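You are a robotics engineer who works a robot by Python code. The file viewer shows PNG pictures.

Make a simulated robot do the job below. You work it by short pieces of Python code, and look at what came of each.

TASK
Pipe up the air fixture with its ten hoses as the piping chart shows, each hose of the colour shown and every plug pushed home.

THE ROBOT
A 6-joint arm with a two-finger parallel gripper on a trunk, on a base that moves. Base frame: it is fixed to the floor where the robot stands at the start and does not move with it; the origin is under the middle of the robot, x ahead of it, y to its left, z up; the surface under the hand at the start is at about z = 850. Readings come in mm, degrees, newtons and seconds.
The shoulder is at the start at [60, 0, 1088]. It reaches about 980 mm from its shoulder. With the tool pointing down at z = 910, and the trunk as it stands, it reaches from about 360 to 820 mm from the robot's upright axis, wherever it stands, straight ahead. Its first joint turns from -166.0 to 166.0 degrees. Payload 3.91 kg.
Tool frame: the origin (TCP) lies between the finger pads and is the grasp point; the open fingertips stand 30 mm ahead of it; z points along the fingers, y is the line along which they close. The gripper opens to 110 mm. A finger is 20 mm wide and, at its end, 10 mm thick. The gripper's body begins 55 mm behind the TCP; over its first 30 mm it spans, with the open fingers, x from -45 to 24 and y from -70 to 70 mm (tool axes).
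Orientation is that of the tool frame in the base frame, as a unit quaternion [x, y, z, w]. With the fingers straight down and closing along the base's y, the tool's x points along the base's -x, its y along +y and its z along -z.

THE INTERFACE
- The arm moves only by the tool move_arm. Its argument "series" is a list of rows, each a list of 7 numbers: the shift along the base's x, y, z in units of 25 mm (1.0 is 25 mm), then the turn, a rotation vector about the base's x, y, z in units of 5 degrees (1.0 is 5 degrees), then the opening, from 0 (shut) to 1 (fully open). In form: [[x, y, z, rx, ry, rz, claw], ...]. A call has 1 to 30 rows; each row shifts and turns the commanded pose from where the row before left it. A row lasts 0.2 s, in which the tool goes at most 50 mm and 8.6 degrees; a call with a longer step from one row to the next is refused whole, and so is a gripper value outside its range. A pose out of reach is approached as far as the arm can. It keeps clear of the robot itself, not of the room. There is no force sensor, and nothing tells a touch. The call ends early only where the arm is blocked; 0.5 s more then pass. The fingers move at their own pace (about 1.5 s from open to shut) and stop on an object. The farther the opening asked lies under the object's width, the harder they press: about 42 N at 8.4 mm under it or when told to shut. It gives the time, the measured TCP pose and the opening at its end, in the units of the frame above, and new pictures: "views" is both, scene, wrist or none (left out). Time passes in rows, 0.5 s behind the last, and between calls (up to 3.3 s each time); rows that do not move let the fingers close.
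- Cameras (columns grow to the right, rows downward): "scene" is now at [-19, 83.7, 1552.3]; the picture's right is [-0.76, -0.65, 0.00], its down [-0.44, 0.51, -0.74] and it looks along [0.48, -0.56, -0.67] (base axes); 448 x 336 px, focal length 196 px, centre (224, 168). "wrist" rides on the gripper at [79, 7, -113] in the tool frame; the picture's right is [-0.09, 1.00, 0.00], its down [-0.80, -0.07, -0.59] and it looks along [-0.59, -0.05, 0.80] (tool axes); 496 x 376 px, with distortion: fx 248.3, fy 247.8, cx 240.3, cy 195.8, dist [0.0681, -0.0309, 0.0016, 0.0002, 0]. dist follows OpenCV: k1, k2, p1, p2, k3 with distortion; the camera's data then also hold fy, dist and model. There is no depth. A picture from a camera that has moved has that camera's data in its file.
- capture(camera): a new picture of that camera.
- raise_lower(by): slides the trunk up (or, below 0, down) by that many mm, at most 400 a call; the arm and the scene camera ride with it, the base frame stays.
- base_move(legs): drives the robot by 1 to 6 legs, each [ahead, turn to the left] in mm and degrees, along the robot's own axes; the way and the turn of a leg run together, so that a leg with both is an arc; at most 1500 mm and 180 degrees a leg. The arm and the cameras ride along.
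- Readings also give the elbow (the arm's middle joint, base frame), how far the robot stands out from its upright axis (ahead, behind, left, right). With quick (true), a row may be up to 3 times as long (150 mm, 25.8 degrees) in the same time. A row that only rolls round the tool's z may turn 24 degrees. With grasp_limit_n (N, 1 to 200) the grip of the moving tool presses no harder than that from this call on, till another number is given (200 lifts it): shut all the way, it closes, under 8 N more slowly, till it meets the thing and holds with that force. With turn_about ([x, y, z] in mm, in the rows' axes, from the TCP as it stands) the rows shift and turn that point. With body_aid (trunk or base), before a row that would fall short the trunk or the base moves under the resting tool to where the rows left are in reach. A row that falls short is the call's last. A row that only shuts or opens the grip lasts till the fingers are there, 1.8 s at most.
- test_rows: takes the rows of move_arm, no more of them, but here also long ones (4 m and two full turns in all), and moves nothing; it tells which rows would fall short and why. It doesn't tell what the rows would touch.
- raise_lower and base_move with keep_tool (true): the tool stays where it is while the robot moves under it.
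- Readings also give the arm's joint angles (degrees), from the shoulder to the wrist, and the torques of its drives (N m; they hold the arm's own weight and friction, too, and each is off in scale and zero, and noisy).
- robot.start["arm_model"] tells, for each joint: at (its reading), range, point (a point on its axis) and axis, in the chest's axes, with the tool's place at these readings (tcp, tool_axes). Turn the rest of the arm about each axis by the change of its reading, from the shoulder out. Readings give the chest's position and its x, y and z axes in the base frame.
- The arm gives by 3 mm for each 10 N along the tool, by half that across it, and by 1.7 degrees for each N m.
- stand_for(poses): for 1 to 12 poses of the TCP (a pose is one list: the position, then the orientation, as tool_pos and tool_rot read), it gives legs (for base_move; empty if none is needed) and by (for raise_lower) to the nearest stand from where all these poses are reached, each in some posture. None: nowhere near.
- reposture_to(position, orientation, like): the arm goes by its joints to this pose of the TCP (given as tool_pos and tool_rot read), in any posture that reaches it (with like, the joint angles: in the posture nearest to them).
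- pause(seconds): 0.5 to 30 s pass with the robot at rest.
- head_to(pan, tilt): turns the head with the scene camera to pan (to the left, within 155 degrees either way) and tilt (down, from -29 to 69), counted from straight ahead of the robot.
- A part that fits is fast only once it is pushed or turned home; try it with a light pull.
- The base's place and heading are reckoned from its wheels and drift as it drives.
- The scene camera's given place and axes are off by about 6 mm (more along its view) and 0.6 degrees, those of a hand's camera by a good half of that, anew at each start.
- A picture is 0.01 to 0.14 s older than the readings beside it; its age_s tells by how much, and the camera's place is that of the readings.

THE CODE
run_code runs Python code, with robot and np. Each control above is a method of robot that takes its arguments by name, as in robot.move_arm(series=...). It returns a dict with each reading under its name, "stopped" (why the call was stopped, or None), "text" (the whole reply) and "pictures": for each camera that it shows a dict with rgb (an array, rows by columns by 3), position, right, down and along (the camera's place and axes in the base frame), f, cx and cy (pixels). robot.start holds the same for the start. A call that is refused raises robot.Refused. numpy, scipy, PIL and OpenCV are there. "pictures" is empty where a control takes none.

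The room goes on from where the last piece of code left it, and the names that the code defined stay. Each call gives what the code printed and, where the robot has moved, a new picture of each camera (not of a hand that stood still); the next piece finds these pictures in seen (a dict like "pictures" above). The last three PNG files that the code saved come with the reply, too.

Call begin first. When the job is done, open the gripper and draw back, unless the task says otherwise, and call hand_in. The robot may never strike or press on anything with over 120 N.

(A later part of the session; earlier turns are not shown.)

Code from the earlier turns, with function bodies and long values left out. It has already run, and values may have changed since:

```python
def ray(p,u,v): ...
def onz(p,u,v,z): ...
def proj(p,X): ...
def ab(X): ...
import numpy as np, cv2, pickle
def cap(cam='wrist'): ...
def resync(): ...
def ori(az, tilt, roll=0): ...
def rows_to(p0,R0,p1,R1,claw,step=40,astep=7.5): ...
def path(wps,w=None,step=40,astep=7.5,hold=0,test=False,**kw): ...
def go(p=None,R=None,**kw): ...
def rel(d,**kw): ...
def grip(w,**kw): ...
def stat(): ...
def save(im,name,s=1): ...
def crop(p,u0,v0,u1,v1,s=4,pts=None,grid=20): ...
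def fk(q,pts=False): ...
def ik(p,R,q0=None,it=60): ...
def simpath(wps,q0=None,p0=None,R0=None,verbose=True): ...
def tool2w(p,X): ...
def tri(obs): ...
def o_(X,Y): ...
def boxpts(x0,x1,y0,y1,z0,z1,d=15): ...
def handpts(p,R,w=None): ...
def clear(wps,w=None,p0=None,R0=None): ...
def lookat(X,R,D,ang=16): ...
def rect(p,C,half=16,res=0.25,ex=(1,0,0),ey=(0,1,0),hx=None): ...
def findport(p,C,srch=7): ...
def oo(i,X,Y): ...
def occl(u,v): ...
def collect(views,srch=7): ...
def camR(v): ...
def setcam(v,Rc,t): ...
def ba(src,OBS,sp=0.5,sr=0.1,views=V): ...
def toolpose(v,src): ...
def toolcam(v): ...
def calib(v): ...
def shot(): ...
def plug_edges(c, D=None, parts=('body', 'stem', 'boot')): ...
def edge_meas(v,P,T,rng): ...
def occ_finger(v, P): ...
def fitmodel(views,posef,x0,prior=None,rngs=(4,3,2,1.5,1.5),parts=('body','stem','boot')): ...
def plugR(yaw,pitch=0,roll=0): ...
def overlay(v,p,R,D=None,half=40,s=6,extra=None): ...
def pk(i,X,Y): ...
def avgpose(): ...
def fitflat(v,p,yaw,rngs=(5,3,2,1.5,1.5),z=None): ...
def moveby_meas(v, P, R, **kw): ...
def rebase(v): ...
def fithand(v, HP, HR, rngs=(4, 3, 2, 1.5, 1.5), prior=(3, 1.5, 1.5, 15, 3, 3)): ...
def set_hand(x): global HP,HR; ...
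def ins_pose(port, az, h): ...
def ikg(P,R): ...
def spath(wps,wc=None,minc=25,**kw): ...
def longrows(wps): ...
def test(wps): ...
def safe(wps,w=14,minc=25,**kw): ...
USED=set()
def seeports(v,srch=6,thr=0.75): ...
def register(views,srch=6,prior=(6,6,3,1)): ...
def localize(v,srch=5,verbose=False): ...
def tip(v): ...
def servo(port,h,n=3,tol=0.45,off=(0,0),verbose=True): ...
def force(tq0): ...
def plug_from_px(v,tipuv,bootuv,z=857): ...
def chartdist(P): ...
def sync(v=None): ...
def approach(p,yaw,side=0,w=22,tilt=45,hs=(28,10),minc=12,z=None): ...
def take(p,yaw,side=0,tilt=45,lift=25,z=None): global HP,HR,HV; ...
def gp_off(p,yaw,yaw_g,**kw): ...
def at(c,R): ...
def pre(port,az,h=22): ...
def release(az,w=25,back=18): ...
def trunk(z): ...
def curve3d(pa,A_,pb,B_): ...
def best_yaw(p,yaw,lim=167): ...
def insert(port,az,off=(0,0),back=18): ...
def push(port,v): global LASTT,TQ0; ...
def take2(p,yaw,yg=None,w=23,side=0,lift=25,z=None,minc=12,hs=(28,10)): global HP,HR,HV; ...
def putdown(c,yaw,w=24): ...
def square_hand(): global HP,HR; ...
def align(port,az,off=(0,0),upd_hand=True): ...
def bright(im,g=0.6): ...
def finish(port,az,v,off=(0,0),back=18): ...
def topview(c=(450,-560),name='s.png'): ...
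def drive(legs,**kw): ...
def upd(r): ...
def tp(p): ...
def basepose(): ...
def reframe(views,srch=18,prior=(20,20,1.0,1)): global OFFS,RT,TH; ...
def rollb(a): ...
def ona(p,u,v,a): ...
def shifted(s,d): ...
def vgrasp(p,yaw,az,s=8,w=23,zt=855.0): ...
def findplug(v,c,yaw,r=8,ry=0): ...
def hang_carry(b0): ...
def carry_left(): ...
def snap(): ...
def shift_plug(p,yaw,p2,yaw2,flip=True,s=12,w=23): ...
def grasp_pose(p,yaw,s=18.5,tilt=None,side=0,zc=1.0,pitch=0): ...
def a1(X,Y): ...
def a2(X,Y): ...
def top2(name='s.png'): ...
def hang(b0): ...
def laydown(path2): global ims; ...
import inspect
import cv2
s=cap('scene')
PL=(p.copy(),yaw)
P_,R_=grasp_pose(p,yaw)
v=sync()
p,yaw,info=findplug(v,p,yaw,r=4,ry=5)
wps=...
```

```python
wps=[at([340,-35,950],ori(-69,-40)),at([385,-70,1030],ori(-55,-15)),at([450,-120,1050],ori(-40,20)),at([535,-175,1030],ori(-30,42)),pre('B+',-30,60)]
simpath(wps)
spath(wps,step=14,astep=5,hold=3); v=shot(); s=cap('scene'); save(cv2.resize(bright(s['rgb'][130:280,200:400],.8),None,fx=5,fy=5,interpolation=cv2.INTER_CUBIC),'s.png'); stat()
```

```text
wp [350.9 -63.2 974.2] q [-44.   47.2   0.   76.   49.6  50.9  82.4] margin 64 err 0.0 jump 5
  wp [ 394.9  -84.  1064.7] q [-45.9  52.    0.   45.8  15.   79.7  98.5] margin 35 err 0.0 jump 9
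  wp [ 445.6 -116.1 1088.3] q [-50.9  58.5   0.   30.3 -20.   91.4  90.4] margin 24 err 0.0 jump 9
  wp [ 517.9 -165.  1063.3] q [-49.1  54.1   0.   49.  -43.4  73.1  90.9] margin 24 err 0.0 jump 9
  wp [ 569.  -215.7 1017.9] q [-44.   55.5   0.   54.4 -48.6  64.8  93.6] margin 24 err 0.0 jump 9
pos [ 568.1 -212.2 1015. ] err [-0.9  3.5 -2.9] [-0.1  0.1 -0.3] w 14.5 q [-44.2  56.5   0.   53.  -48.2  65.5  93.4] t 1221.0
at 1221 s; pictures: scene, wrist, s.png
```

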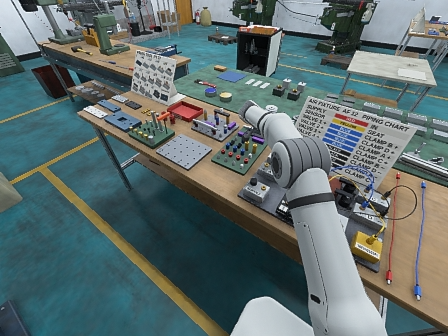

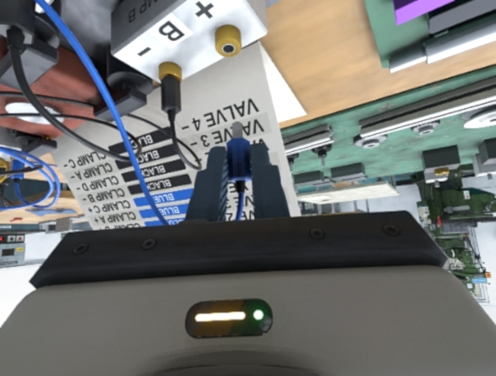

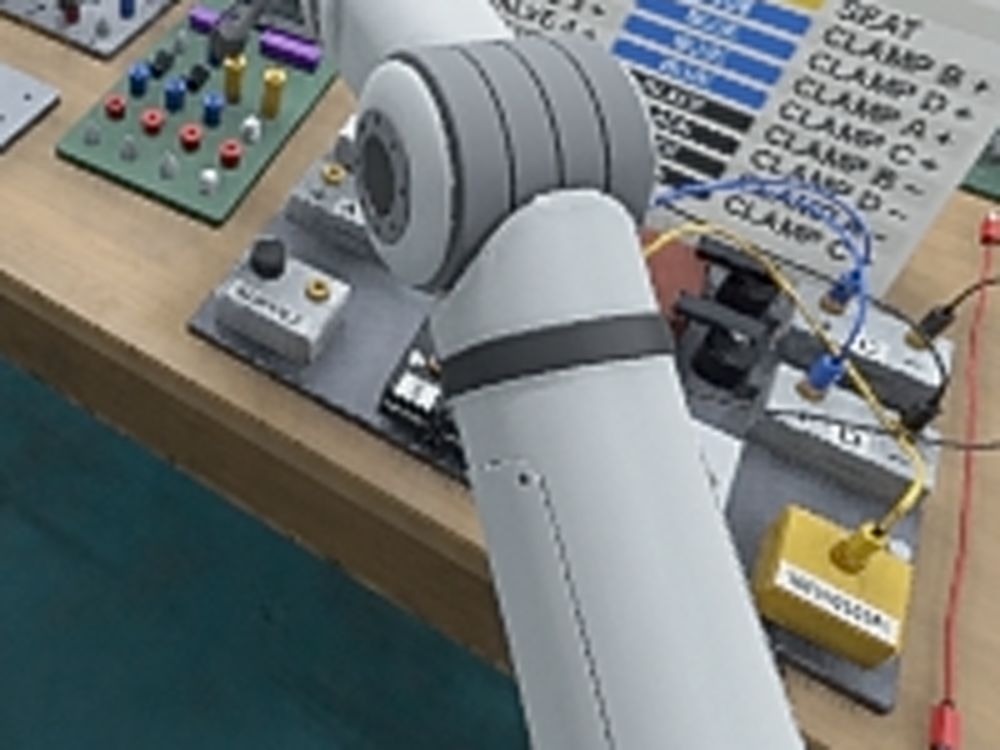

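```python
ok=insert('B+',-30); print(ok,USED); stat()
```

```text
hand [ 0.  -0.2  0.  -1.7 -0.2 -0.8] 43 0.37
  aligned [0.4 0.1 2.3] ['B+']
  push [(0.1, 0), (-2.8, 1), (-2.7, 3), (-5.1, 4), (-6.2, 5), (-7.1, 9), (-7.5, 11), (-8.4, 14), (-12.3, 12), (-12.1, 16), (-12.5, 20)] xy [ 0.2 -0.7]
  pull [  0.   -0.5 -12.3] [-0.8  0.9 -3.6]
True {'C-', '3-', 'SEAT', '1-', 'SENSOR', 'B+', 'B-', '2-', 'D-', 'D+', '2+', '4+', '1+', '4-', 'C+', 'A-'}
pos [ 553.4 -206.7  954.3] err [ 0.  -0.2  2.3] [-0.1  0.2  0.1] w 25.2 q [-45.3  58.7   0.   58.3 -50.9  61.1 100.1] t 1233.7
at 1234 s; pictures: scene, wrist, w.png
```

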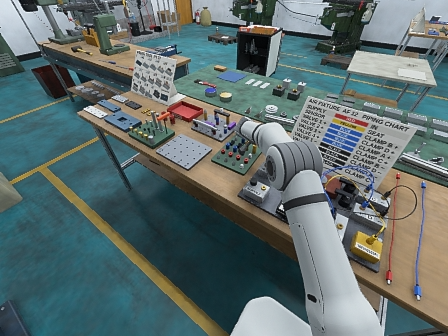

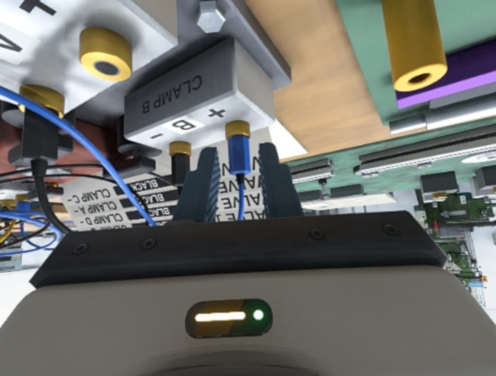

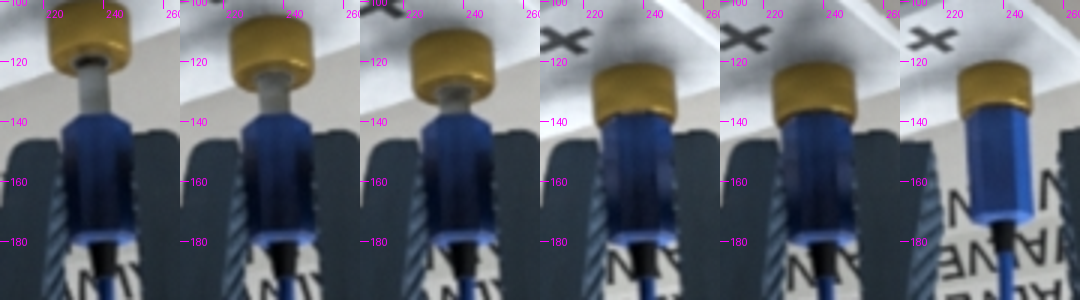

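```python
spath([([520,-187,985],None),([470,-165,1080],None),([430,-180,1170],ori(-15,5))],step=22,hold=1); grip(100); trunk(1100)
spath([([440,-330,1200],ori(0,-20))],step=25,hold=2); v=shot()
save(cv2.resize(bright(v['rgb'],.8),None,fx=2.2,fy=2.2,interpolation=cv2.INTER_CUBIC),'w.png')
spath([([400,-600,1230],ori(0,-15)),([400,-760,1200],ori(0,-15))],step=28,hold=2); v=shot()
save(cv2.resize(bright(v['rgb'],.8),None,fx=2.2,fy=2.2,interpolation=cv2.INTER_CUBIC),'w2.png'); stat()
```

```text
pos [ 401.3 -760.1 1199.3] err [ 1.3 -0.1 -0.7] [-0.   0.3 -0.2] w 100.2 q [ 13.2  20.2   0.   85.6  -3.5  89.2 -12.5] t 1245.5
at 1245 s; pictures: scene, wrist, w.png, w2.png
```

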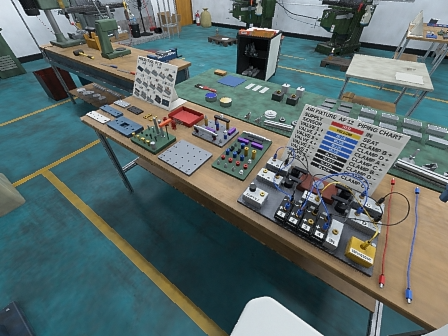

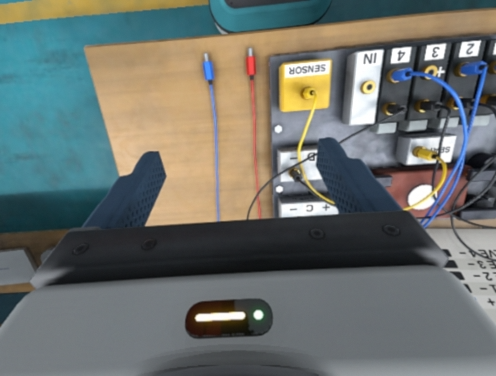

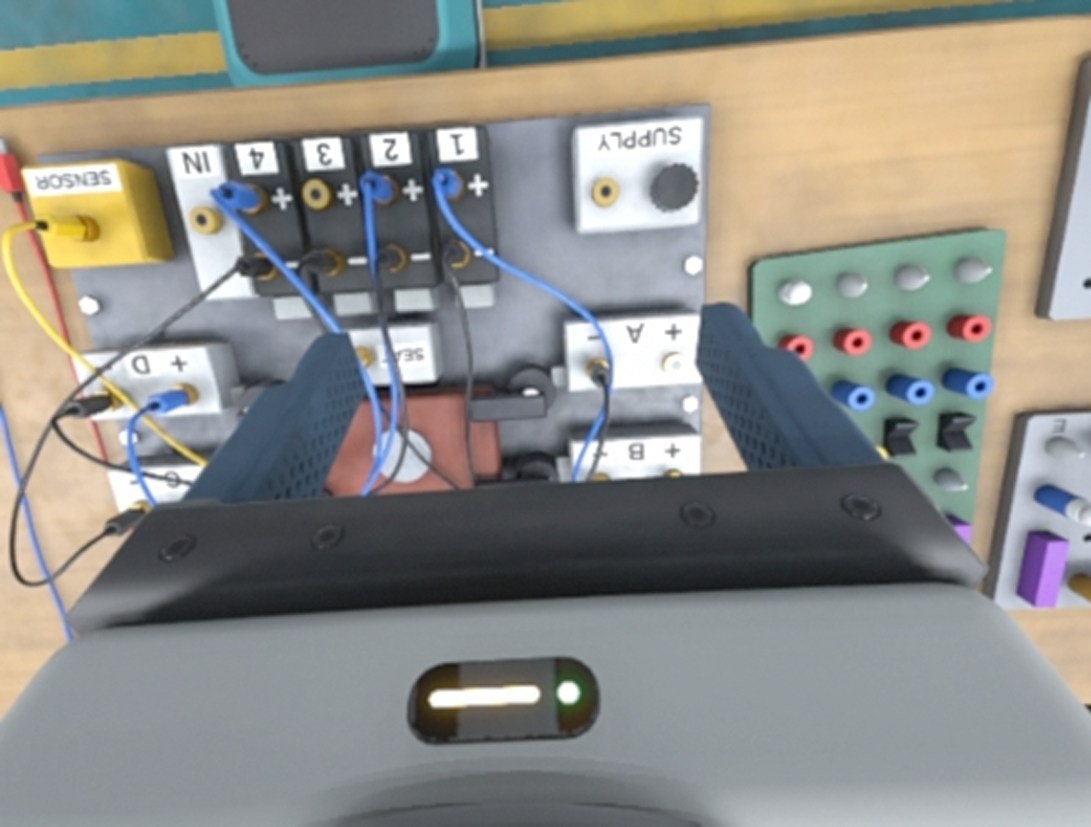

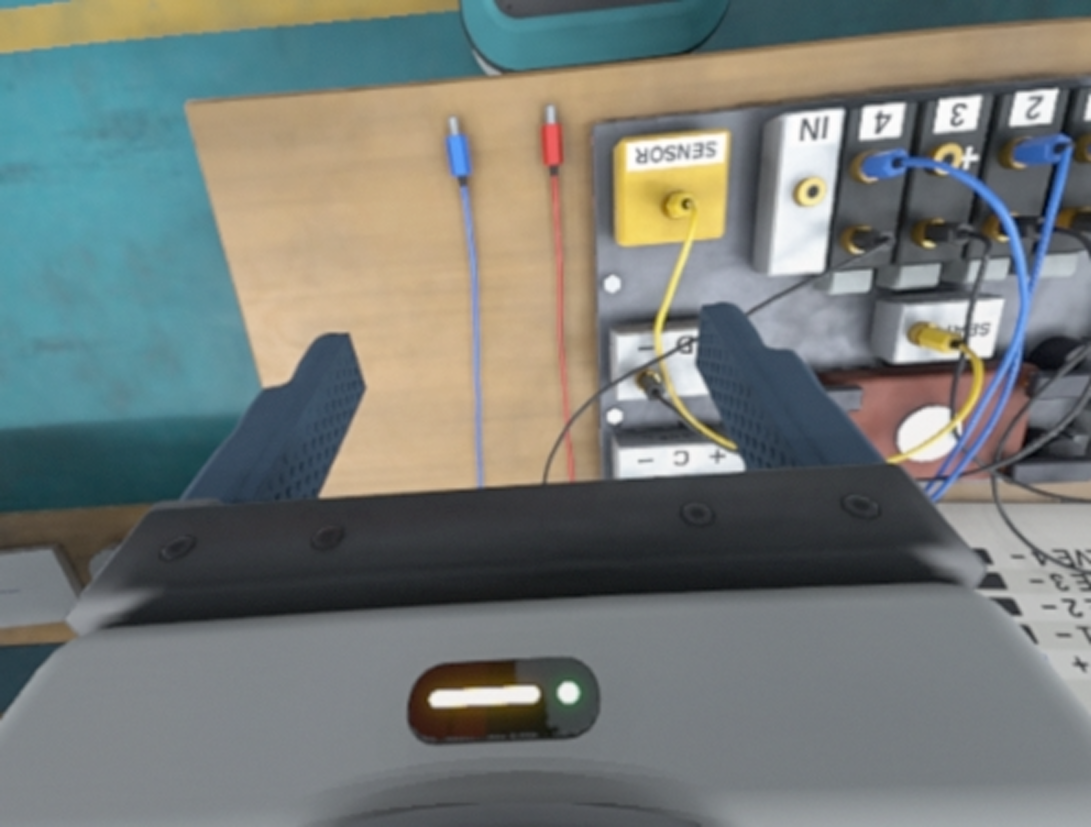

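```python
trunk(1000)
spath([([365,-835,1120],ori(0,-30)),([365,-832,1020],ori(0,-40))],w=24,step=25,hold=1)
P_,R_=grasp_pose(np.array([297,-832,857.]),180); spath([(P_+[0,0,50],R_)],step=20,hold=2); v=sync()
p,yaw,info=findplug(v,[297,-832],180,r=8,ry=10); print(p,yaw,info['n'],info['med']); save(overlay(v,p,plugR(yaw),half=50,s=5),'o.png')
assert info['med']<0.4 and info['n']>30
take2(p,yaw,w=24); stat()
```

```text
[ 296.8 -826.   857. ] 180.01596501711003 19 0.16
Traceback (most recent call last):
  File "code137", line 5, in <module>
    assert info['med']<0.4 and info['n']>30
           ^^^^^^^^^^^^^^^^^^^^^^^^^^^^^^^^
AssertionError
at 1251 s; pictures: scene, wrist, o.png
```

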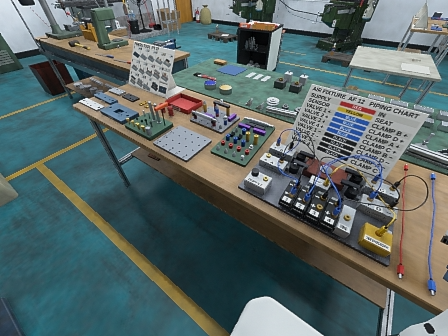

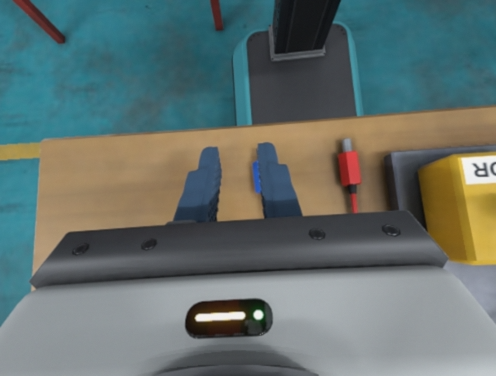

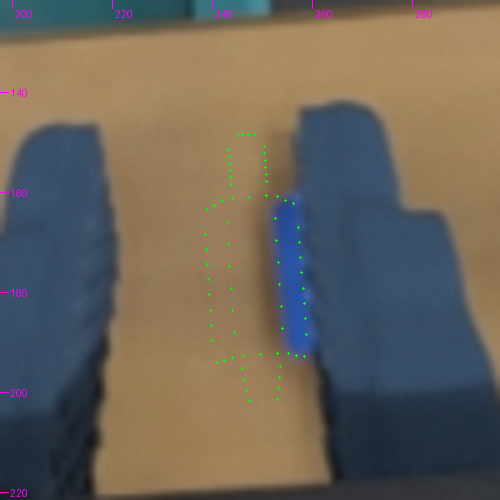

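```python
P_,R_=grasp_pose(np.array([297,-816,857.]),180); spath([(P_+[0,0,50],R_)],step=20,hold=2); v=sync()
p,yaw,info=findplug(v,[297,-816],180,r=6,ry=10); print(p,yaw,info['n'],info['med']); save(overlay(v,p,plugR(yaw),half=50,s=5),'o.png')
assert info['med']<0.4 and info['n']>40
take2(p,yaw,w=24); stat()
```

```text
[ 296.7 -814.3  857. ] 182.13049680533933 68 0.15
  h 28 d [ 0.  -0.2  0. ] 0.1 61 0.17
  h 10 d [0.8 0.3 0. ] 0.4 68 0.21
  touch [(1.2, -0.4), (0.5, -1.2), (-0.3, 1.4), (-0.0, 6.5)] closed 0.1 6.4 HP [ 8.7  0.  39.1] 69 0.14
  w 14.2 inhand [ 0.4 -0.1  0.  -1.3  0.  -0.6] 50 0.14
  w 14.2 lifted [-0.1  0.3 -0.1  2.6 -0.   0.2] 50 0.21 HP [ 9.  -0.1 39.4]
pos [ 330.3 -813.3  901. ] err [ 0.2 -0.6 -0.9] [ 0.3  0.1 -0.2] w 14.2 q [ 17.2  40.2   0.   95.6 -13.7  87.6 -13.8] t 1259.0
at 1259 s; pictures: scene, wrist, o.png, w.png
```

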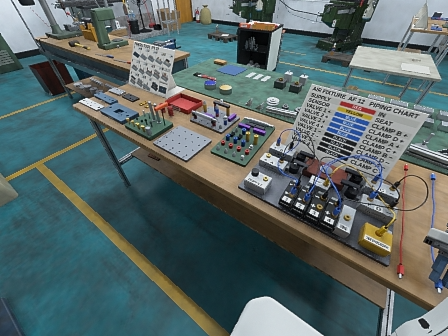

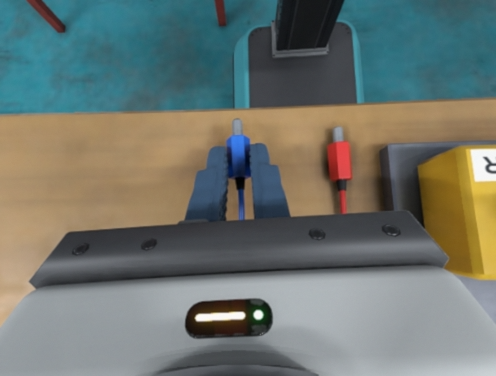

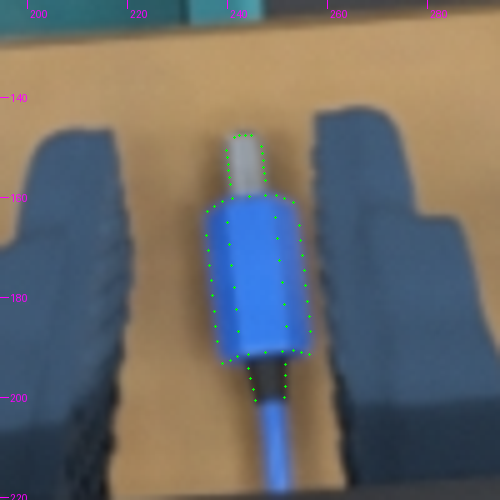

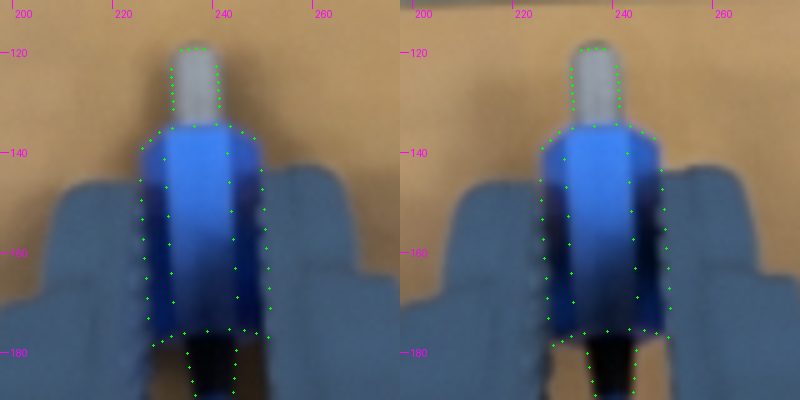

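```python
s=hang(-835); save(cv2.resize(bright(s['rgb'],.8),None,fx=2.4,fy=2.4,interpolation=cv2.INTER_CUBIC),'s.png'); stat()
```

```text
pos [ 358.5 -845.  1512.6] err [-0.4  1.   2.2] [0.1 0.3 0.2] w 14.2 q [ 32.   12.7   0.   58.9  15.  104.8 -72.8] t 1273.2
at 1273 s; pictures: scene, wrist, s.png
```

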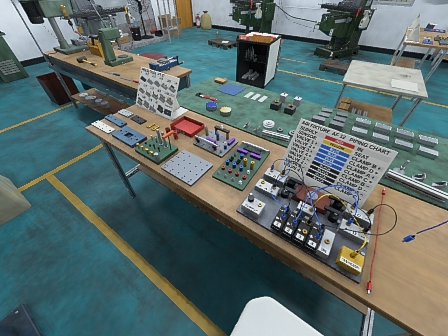

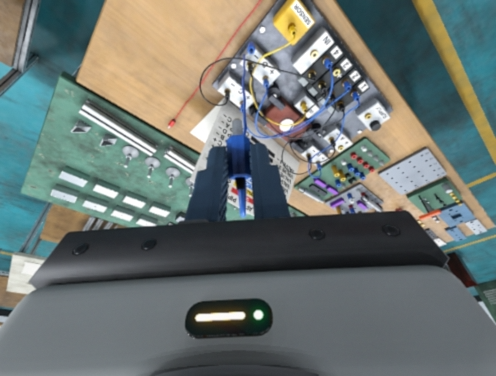

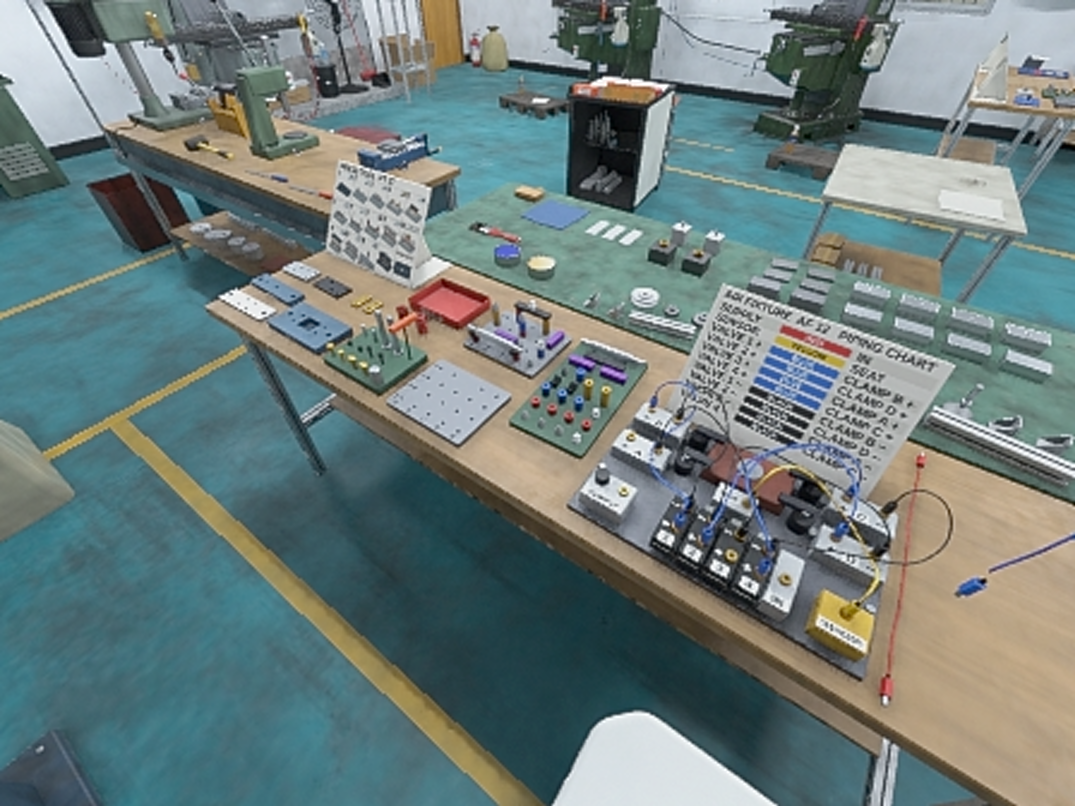

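```python
upd(robot.pause(seconds=2)); s,v=carry_left(); save(cv2.resize(bright(s['rgb'][60:280,130:370],.8),None,fx=4,fy=4,interpolation=cv2.INTER_CUBIC),'s.png'); stat()
```

```text
pos [ 330.2  -66.6 1467.9] err [0.1 1.1 1.9] [0.1 0.4 0.6] w 14.2 q [-50.1  28.4   0.   49.4  17.9  66.4 -27.2] t 1299.2
at 1299 s; pictures: scene, wrist, s.png
```

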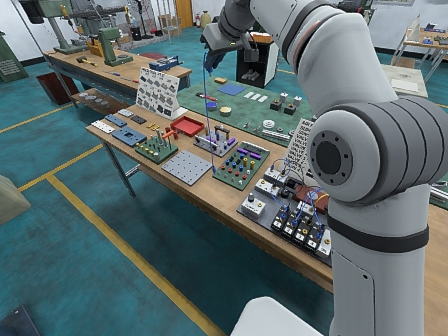

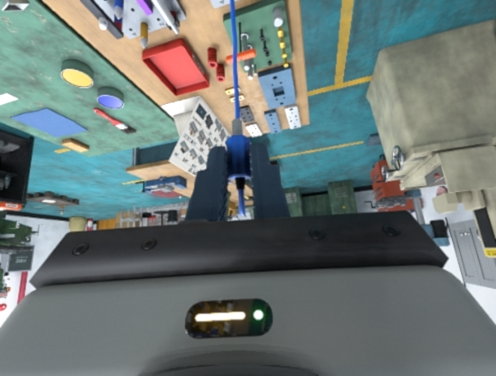

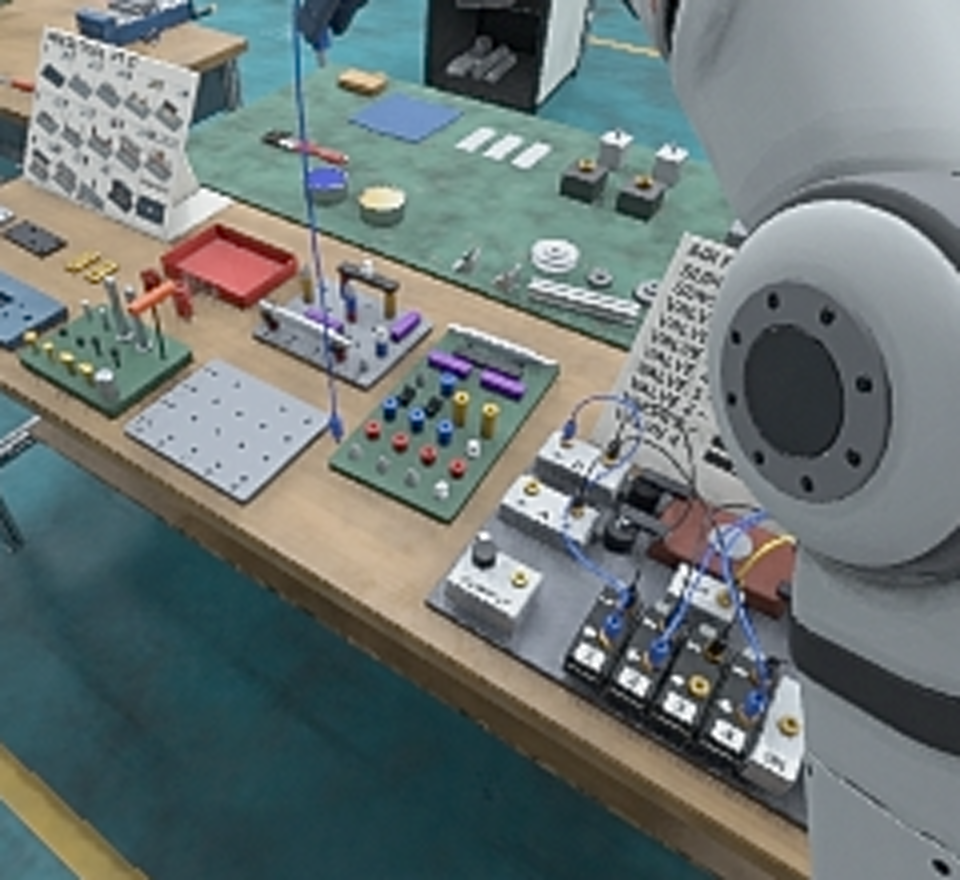

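```python
laydown([([335,-290,1130],ori(35,25)),([330,-370,1090],ori(0,25))]); stat()
```

```text
pos [ 322.6 -369.5 1130.5] err [1.1 0.4 1. ] [ 0.7 -0.   0.4] w 14.2 q [-41.   12.3   0.  123.9 -34.5  28.2  69.1] t 1320.3
at 1320 s; pictures: scene, wrist, s.png
```

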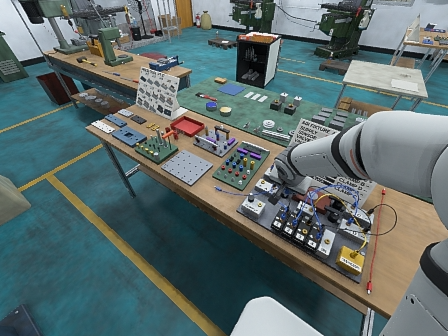

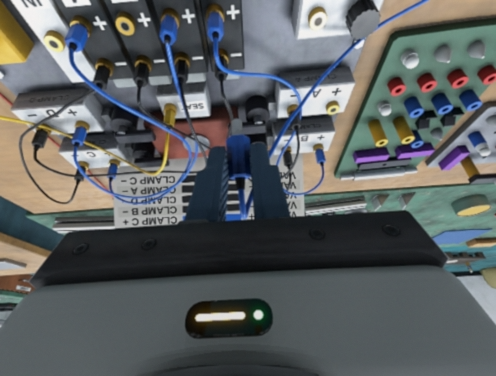

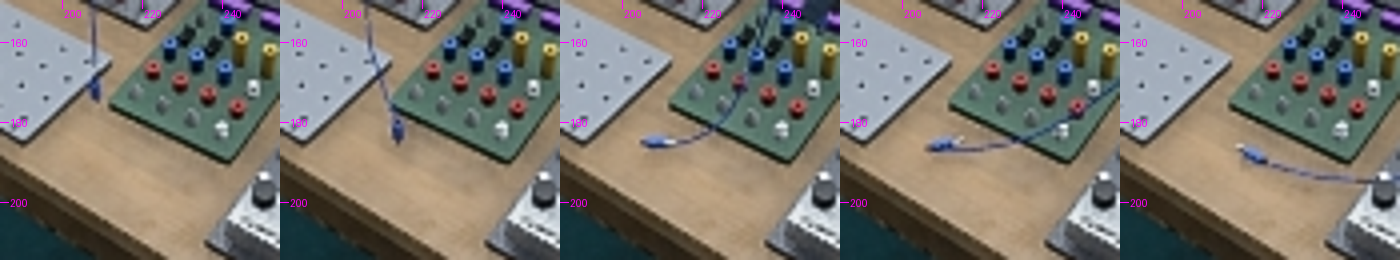

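```python
trunk(1070)
wps=[at([328,-430,1055],ori(-8,35)),at([330,-475,1020],ori(-10,44)),pre('3+',-10,50)]
simpath(wps)
spath(wps,step=9,astep=4,hold=3); v=shot(); s=cap('scene'); save(cv2.resize(bright(s['rgb'][130:280,180:380],.8),None,fx=5,fy=5,interpolation=cv2.INTER_CUBIC),'s.png'); stat()
save(cv2.resize(bright(v['rgb'][:230],.8),None,fx=2.2,fy=2.2,interpolation=cv2.INTER_CUBIC),'w.png')
```

```text
wp [ 312.9 -427.8 1092.5] q [-40.2   1.2   0.  129.5 -49.   34.5  85.9] margin 17 err 0.0 jump 12
  wp [ 309.4 -471.3 1054.6] q [-38.5   2.    0.  140.4 -82.   31.7 119.6] margin 7 err 0.1 jump 18
  wp [ 326.4 -478.  1009.6] q [ -35.9    9.8    0.   141.6 -100.5   31.1  138.3] margin 5 err 0.1 jump 18
pos [ 325.9 -477.2 1008.2] err [-0.5  0.9 -1.4] [-0.1  0.2 -0.4] w 14.2 q [-36.4   9.9   0.  141.6 -99.4  31.5 138. ] t 1327.3
at 1327 s; pictures: scene, wrist, s.png, w.png
```

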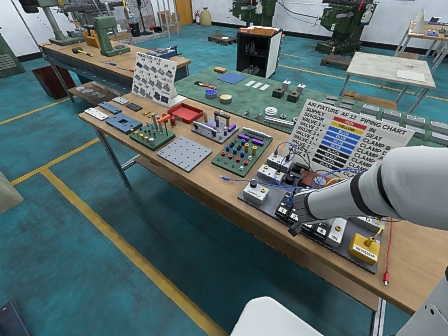

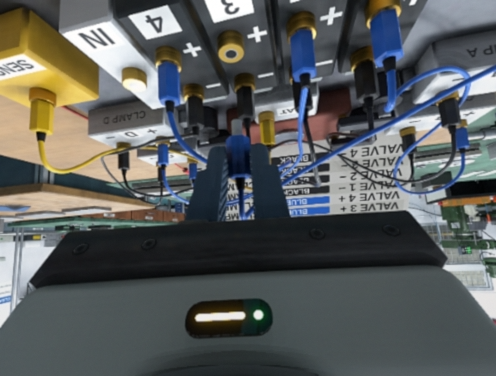

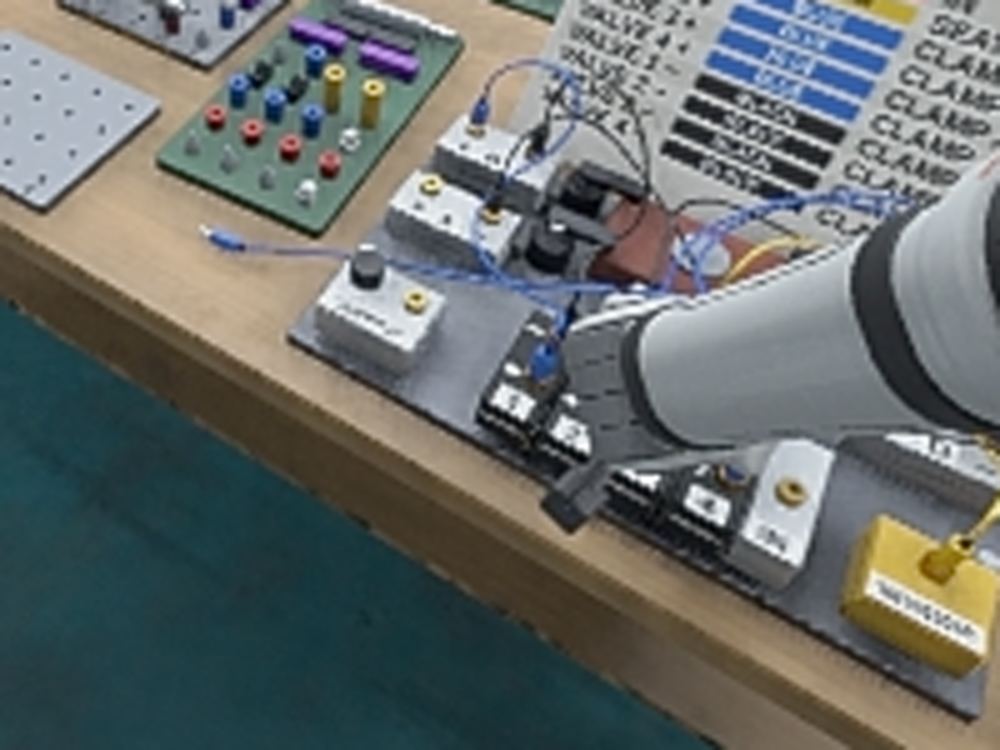

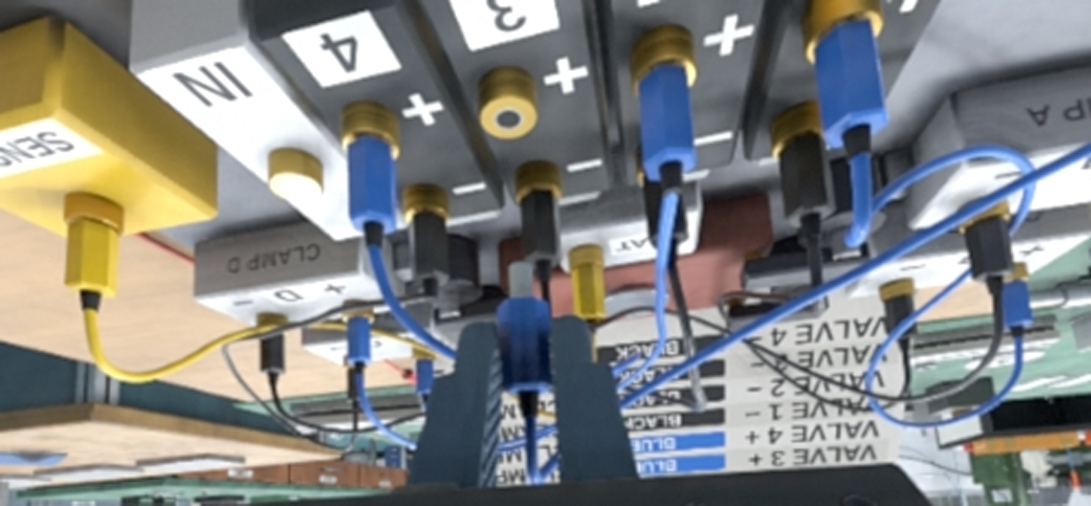

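```python
for az in(-10,-15,-20,-25):
    print(az); P0,R0=pre('3+',az,-14); d=R0[:,2].copy(); d[2]=0; d/=np.linalg.norm(d)
    simpath([pre('3+',az,20),(P0,R0),(P0-d*20,R0),(P0-d*40+[0,0,40],R0)]); print(clear([pre('3+',az,20),(P0,R0)],25))
```

```text
-10
  wp [ 326.4 -478.   979.6] q [ -35.9   14.6    0.   142.7 -109.6   32.6  149. ] margin 4 err 0.0 jump 11
  wp [ 326.4 -478.   945.6] q [ -35.9   20.5    0.   143.3 -118.4   35.2  159.6] margin 4 err 0.0 jump 11
  wp [ 306.7 -474.5  945.6] q [ -38.7   19.5    0.   145.5 -116.8   36.4  160.9] margin 2 err 0.0 jump 11
  wp [ 287.  -471.1  985.6] q [ -41.6   11.1    0.   146.7 -104.1   34.8  148.8] margin 0 err 0.0 jump 11
[(303, 951), (288, 917)]
-15
  wp [ 326.8 -476.2  979.6] q [ -37.6   15.6    0.   140.9 -101.2   34.9  146.4] margin 6 err 0.0 jump 5
  wp [ 326.8 -476.2  945.6] q [ -37.6   21.3    0.   141.5 -109.6   36.6  156.7] margin 6 err 0.0 jump 5
  wp [ 307.5 -471.   945.6] q [ -40.5   20.4    0.   143.4 -107.8   37.7  157.9] margin 4 err 0.0 jump 5
  wp [ 288.2 -465.8  985.6] q [-43.6  12.5   0.  144.4 -95.8  37.3 146.4] margin 3 err 0.0 jump 6
[(301, 951), (287, 917)]
-20
  wp [ 327.4 -474.4  979.6] q [-39.   16.7   0.  138.9 -93.7  37.4 144.4] margin 7 err 0.0 jump 4
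  wp [ 327.4 -474.4  945.6] q [ -39.    22.2    0.   139.5 -101.5   38.2  154.1] margin 7 err 0.0 jump 5
  wp [ 308.6 -467.6  945.6] q [-42.   21.4   0.  141.1 -99.5  39.2 155.3] margin 6 err 0.0 jump 5
  wp [ 289.8 -460.7  985.6] q [-45.2  14.    0.  141.8 -88.3  39.9 144.6] margin 5 err 0.0 jump 6
[(300, 951), (285, 917)]
-25
  wp [ 328.1 -472.7  979.6] q [-40.2  17.9   0.  136.8 -87.   39.9 142.8] margin 7 err 0.0 jump 4
  wp [ 328.1 -472.7  945.6] q [-40.2  23.1   0.  137.3 -93.9  40.  151.9] margin 7 err 0.0 jump 5
  wp [ 310.  -464.2  945.6] q [-43.2  22.5   0.  138.7 -91.8  41.  152.9] margin 7 err 0.0 jump 5
  wp [ 291.9 -455.8  985.6] q [-46.4  15.6   0.  139.1 -81.7  42.6 143.2] margin 7 err 0.0 jump 5
[(298, 951), (283, 917)]
at 1327 s; pictures: none, as the robot has not moved
```

```python
spath([pre('3+',-15,40)],step=9,astep=3,hold=2)
ok=insert('3+',-15); print(ok); stat()
```

```text
hand [ 0.5 -0.5 -0.  -1.8 -0.1 -0.7] 45 0.13
  aligned [-0.2 -0.4  2.3] ['IN']
  push [(0.0, 3), (-1.6, 2), (-2.8, 5), (-5.3, 6), (-6.0, 7), (-7.5, 11), (-10.1, 13), (-12.2, 10), (-12.9, 18), (-12.7, 25)] xy [-0.3  0.4]
  pull [  0.2   0.2 -12.2] [ 0.5  2.  -3.2]
True
pos [ 307.2 -471.9  956.9] err [-0.9  0.2  2. ] [ 0.2  0.  -0.1] w 25.5 q [ -40.3   18.5    0.   143.4 -105.7   37.1  155.2] t 1340.6
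at 1341 s; pictures: scene, wrist, w.png
```

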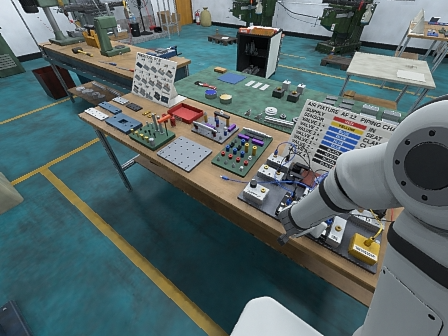

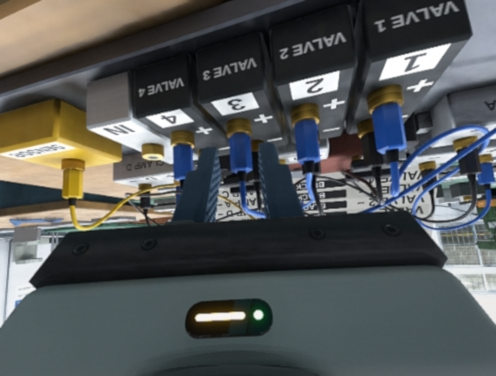

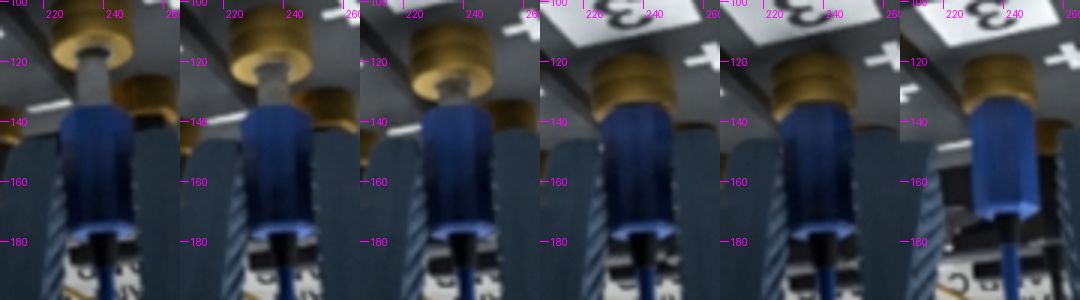

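```python
spath([([292,-466,990],None),([290,-450,1080],ori(-15,35)),([330,-340,1140],ori(-15,10)),([400,-190,1120],ori(-10,-12))],step=20,astep=5,hold=1); grip(100); v=sync()
save(cv2.resize(bright(v['rgb'][:230],.8),None,fx=2.2,fy=2.2,interpolation=cv2.INTER_CUBIC),'w.png'); save(crop(v['rgb'],(260,20,380,110),8),'c.png') if False else None; stat()
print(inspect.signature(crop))
```

```text
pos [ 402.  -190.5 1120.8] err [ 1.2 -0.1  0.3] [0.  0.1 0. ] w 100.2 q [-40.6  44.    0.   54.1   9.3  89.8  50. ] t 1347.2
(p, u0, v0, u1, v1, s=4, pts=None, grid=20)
at 1347 s; pictures: scene, wrist, w.png
```

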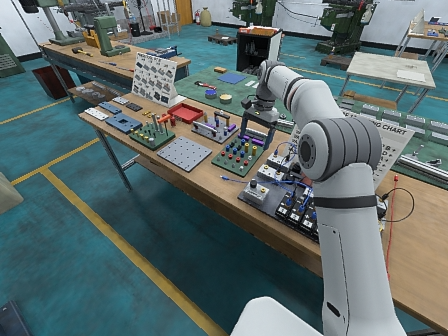

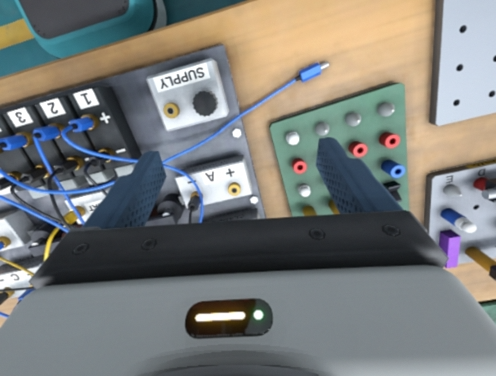

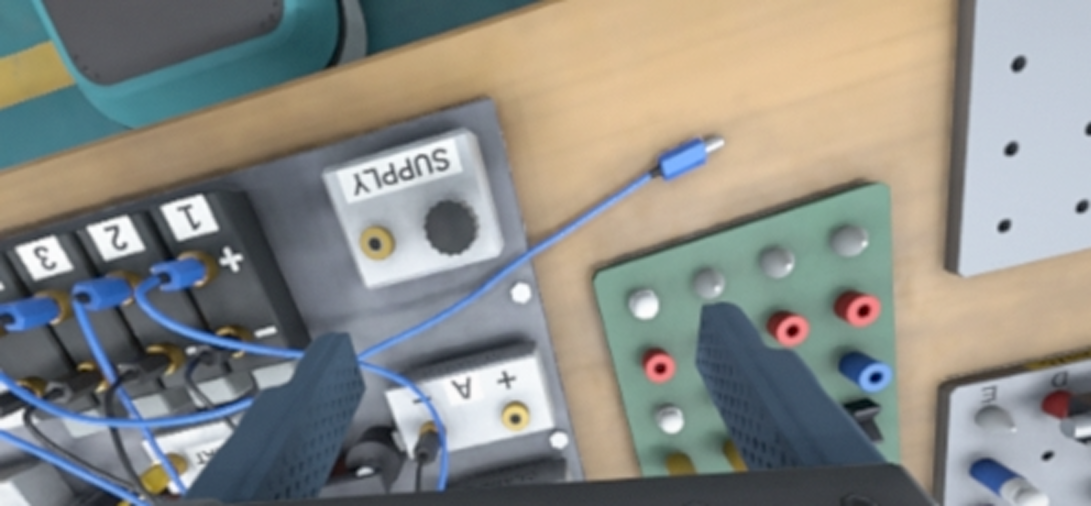

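```python
p,yaw,L=plug_from_px(v,(328.5,65),(297,78.5)); print(p,yaw,L)
p,yaw,info=findplug(v,p,yaw,r=4,ry=10); print(p,yaw,info['n'],info['med']); PL=(p.copy(),yaw)
save(overlay(v,p,plugR(yaw),half=40,s=6),'o.png')
for t in(45,38):
    P_,R_=grasp_pose(p,yaw,tilt=t); wps=[(P_+[0,0,120],R_),(P_+[0,0,30],R_),(P_,R_)]; simpath(wps); print(t,P_,clear(wps,24))
```

```text
[363.9 -68.8 857. ] 96.51125698681022 44.32206655632276
[362.2 -71.3 857. ] 99.2346334177758 68 0.13
  wp [ 367.4 -103.5  999.3] q [-40.3  41.7   0.   87.3  62.1  43.3  76.4] margin 27 err 0.0 jump 6
  wp [ 367.4 -103.5  909.3] q [-40.3  49.7   0.   88.2  71.4  39.7  64. ] margin 27 err 0.0 jump 6
  wp [ 367.4 -103.5  879.3] q [-40.3  52.7   0.   87.8  74.5  39.   60.1] margin 27 err 0.0 jump 6
45 [ 367.4 -103.5  879.3] [(278, 971), (240, 881), (228, 851)]
  wp [ 366.8 -100.  1000.8] q [-42.1  41.8   0.   83.8  49.2  43.1  89.1] margin 27 err 0.0 jump 4
  wp [ 366.8 -100.   910.8] q [-42.1  49.3   0.   85.4  57.8  37.7  77.8] margin 27 err 0.0 jump 4
  wp [ 366.8 -100.   880.8] q [-42.1  52.2   0.   85.2  60.9  36.3  73.9] margin 27 err 0.0 jump 4
38 [ 366.8 -100.   880.8] [(285, 971), (248, 881), (236, 851)]
at 1347 s; pictures: o.png
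```

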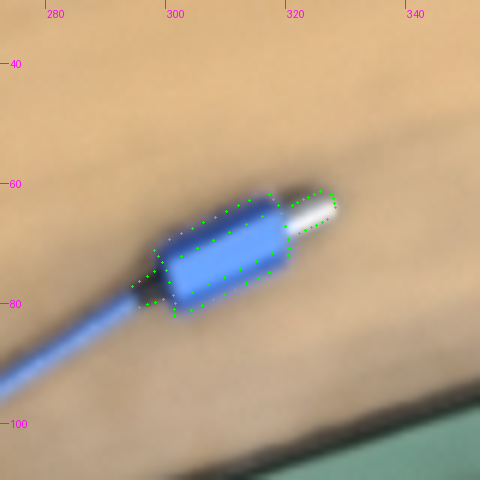

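```python
TILT=38
p,yaw=PL; P_,R_=grasp_pose(p,yaw)
wps=[(P_+[0,0,190],ori(yaw-180,-20)),(P_+[0,0,110],R_),(P_+[0,0,50],R_)]
simpath(wps); spath(wps,w=23,astep=7,hold=2); v=sync()
p,yaw,info=findplug(v,p,yaw,r=4,ry=5); print(p,yaw,info['n'],info['med'])
assert info['med']<0.4 and info['n']>40
take2(p,yaw,w=23); stat()
```

```text
wp [ 366.8 -100.  1070.8] q [-46.2  40.5   0.   69.2  18.5  59.2 119. ] margin 27 err 0.3 jump 6
  wp [ 366.8 -100.   990.8] q [-42.1  42.5   0.   84.1  50.1  42.4  87.9] margin 27 err 0.3 jump 10
  wp [ 366.8 -100.   930.8] q [-42.1  47.5   0.   85.3  55.8  38.7  80.3] margin 27 err 0.3 jump 10
[362.4 -71.4 857. ] 99.34048996205975 67 0.15
  h 28 d [-0.3 -0.3  0. ] 0.3 69 0.08
  h 10 d [ 0.2 -0.2  0. ] 0.1 65 0.18
  touch [(0.9, 0.5), (0.8, 0.1), (-0.2, 1.3), (0.2, 4.1)] closed 0.0 4.7 HP [ 8.3  0.  35.8] 68 0.27
  w 14.4 inhand [-0.3  0.7  0.   1.4 -0.   1.4] 48 0.17
  w 14.4 lifted [ 0.   0.6 -0.1  0.   0.   1.3] 48 0.24 HP [ 8.1 -0.1 35.6]
pos [366.9 -98.6 904.3] err [-0.3  1.9  0.9] [ 0.1 -0.2 -0.4] w 14.4 q [-42.1  50.    0.   85.4  58.6  37.2  76.6] t 1357.6
at 1358 s; pictures: scene, wrist, w.png
```

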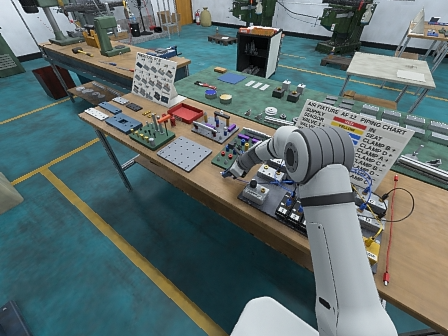

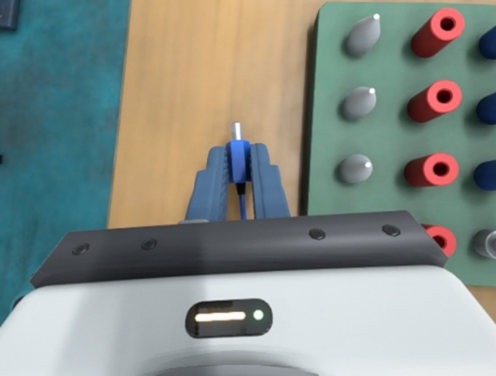

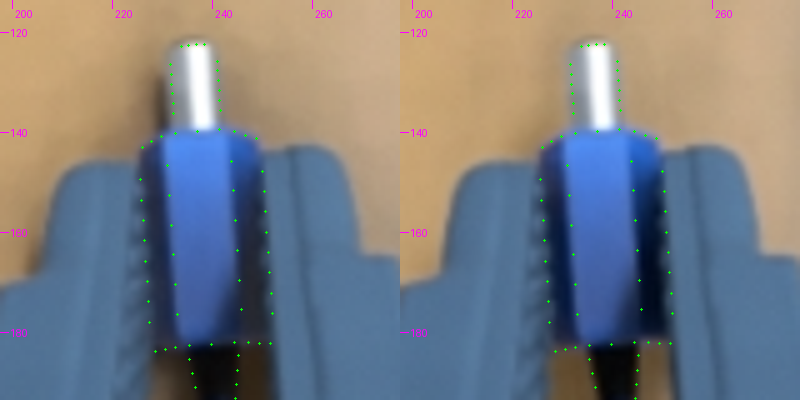

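```python
wps=[at([368,-90,950],ori(-80,-32)),at([400,-120,1020],ori(-62,-5)),at([455,-165,1030],ori(-45,30)),at([485,-205,1005],ori(-40,50)),pre('A+',-40,50)]
simpath(wps); print(clear(wps+[pre('A+',-40,-14)],25))
spath(wps,step=14,astep=5,hold=3); v=shot(); stat()
save(cv2.resize(bright(v['rgb'][:230],.8),None,fx=2.2,fy=2.2,interpolation=cv2.INTER_CUBIC),'w.png')
```

```text
wp [ 372.6 -115.3  975.9] q [-41.8  43.1   0.   83.5  41.2  43.1  93.6] margin 62 err 0.0 jump 6
  wp [ 405.3 -129.8 1054.8] q [-45.4  47.8   0.   56.7   5.   74.1 106. ] margin 41 err 0.0 jump 8
  wp [ 447.4 -157.3 1064.9] q [-51.1  52.3   0.   50.6 -30.2  81.8 101.7] margin 33 err 0.0 jump 8
  wp [ 468.1 -190.7 1034.1] q [-52.6  51.9   0.   63.7 -52.2  75.7 111.5] margin 33 err 0.0 jump 8
  wp [ 471.7 -210.9 1004. ] q [-51.6  52.    0.   69.2 -55.4  72.4 116.2] margin 33 err 0.0 jump 8
[(245, 874), (268, 945), (254, 1024), (214, 1007), (194, 978), (167, 914)]
pos [ 471.3 -209.7 1004.2] err [-0.4  1.2  0.2] [0.3 0.  0.2] w 14.4 q [-51.8  52.    0.   69.  -55.1  72.4 116.2] t 1364.5
at 1365 s; pictures: scene, wrist, w.png
```

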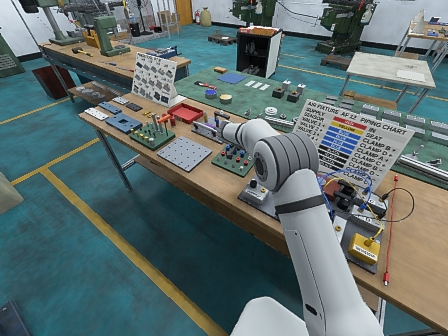

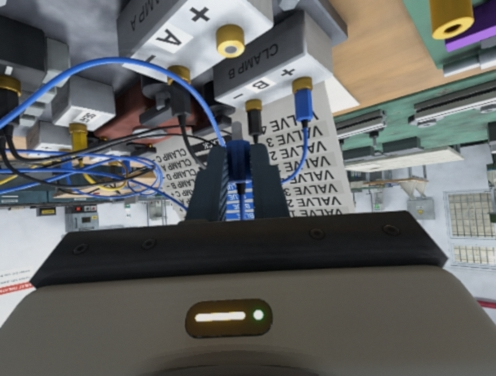

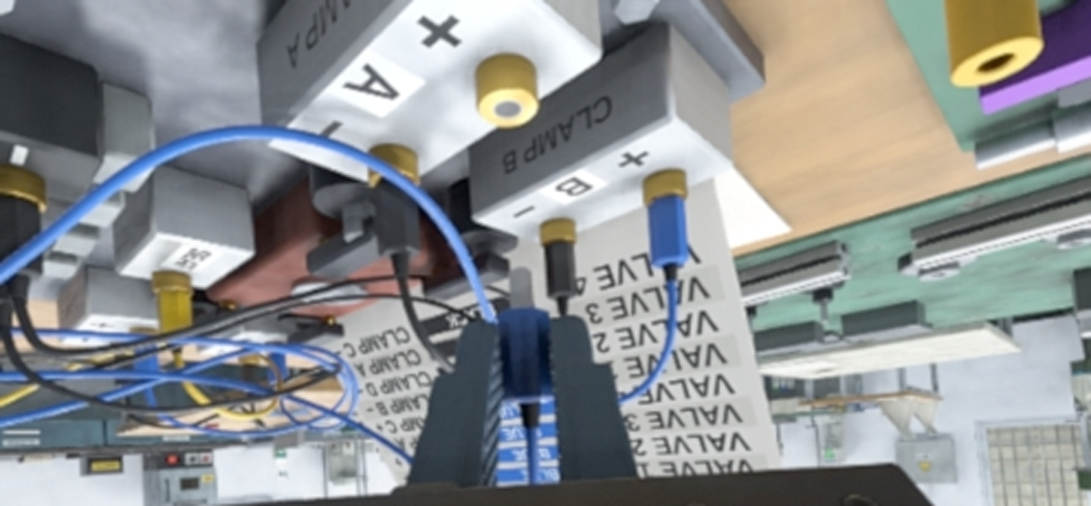

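```python
ok=insert('A+',-40); print(ok); stat(); TILT=45
```

```text
hand [ 0.4  0.   0.  -2.8 -0.4  0.2] 46 0.33
  aligned [-0.6 -0.3  4.4] ['A+']
  push [(1.1, 0), (-0.9, 1), (-1.5, 4), (-4.0, 5), (-6.3, 4), (-7.3, 8), (-8.1, 10), (-11.6, 11), (-12.8, 12), (-12.8, 16), (-13.2, 21)] xy [ 0.7 -0.7]
  pull [ -0.3  -0.3 -13.7] [ 1.6  1.5 -1.2]
True
pos [ 456.6 -201.5  947.8] err [-0.1 -0.6 -0.7] [-0.1 -0.4  0.2] w 25.6 q [-53.3  56.4   0.   70.1 -56.7  70.6 121.9] t 1376.7
at 1377 s; pictures: scene, wrist, w.png
```

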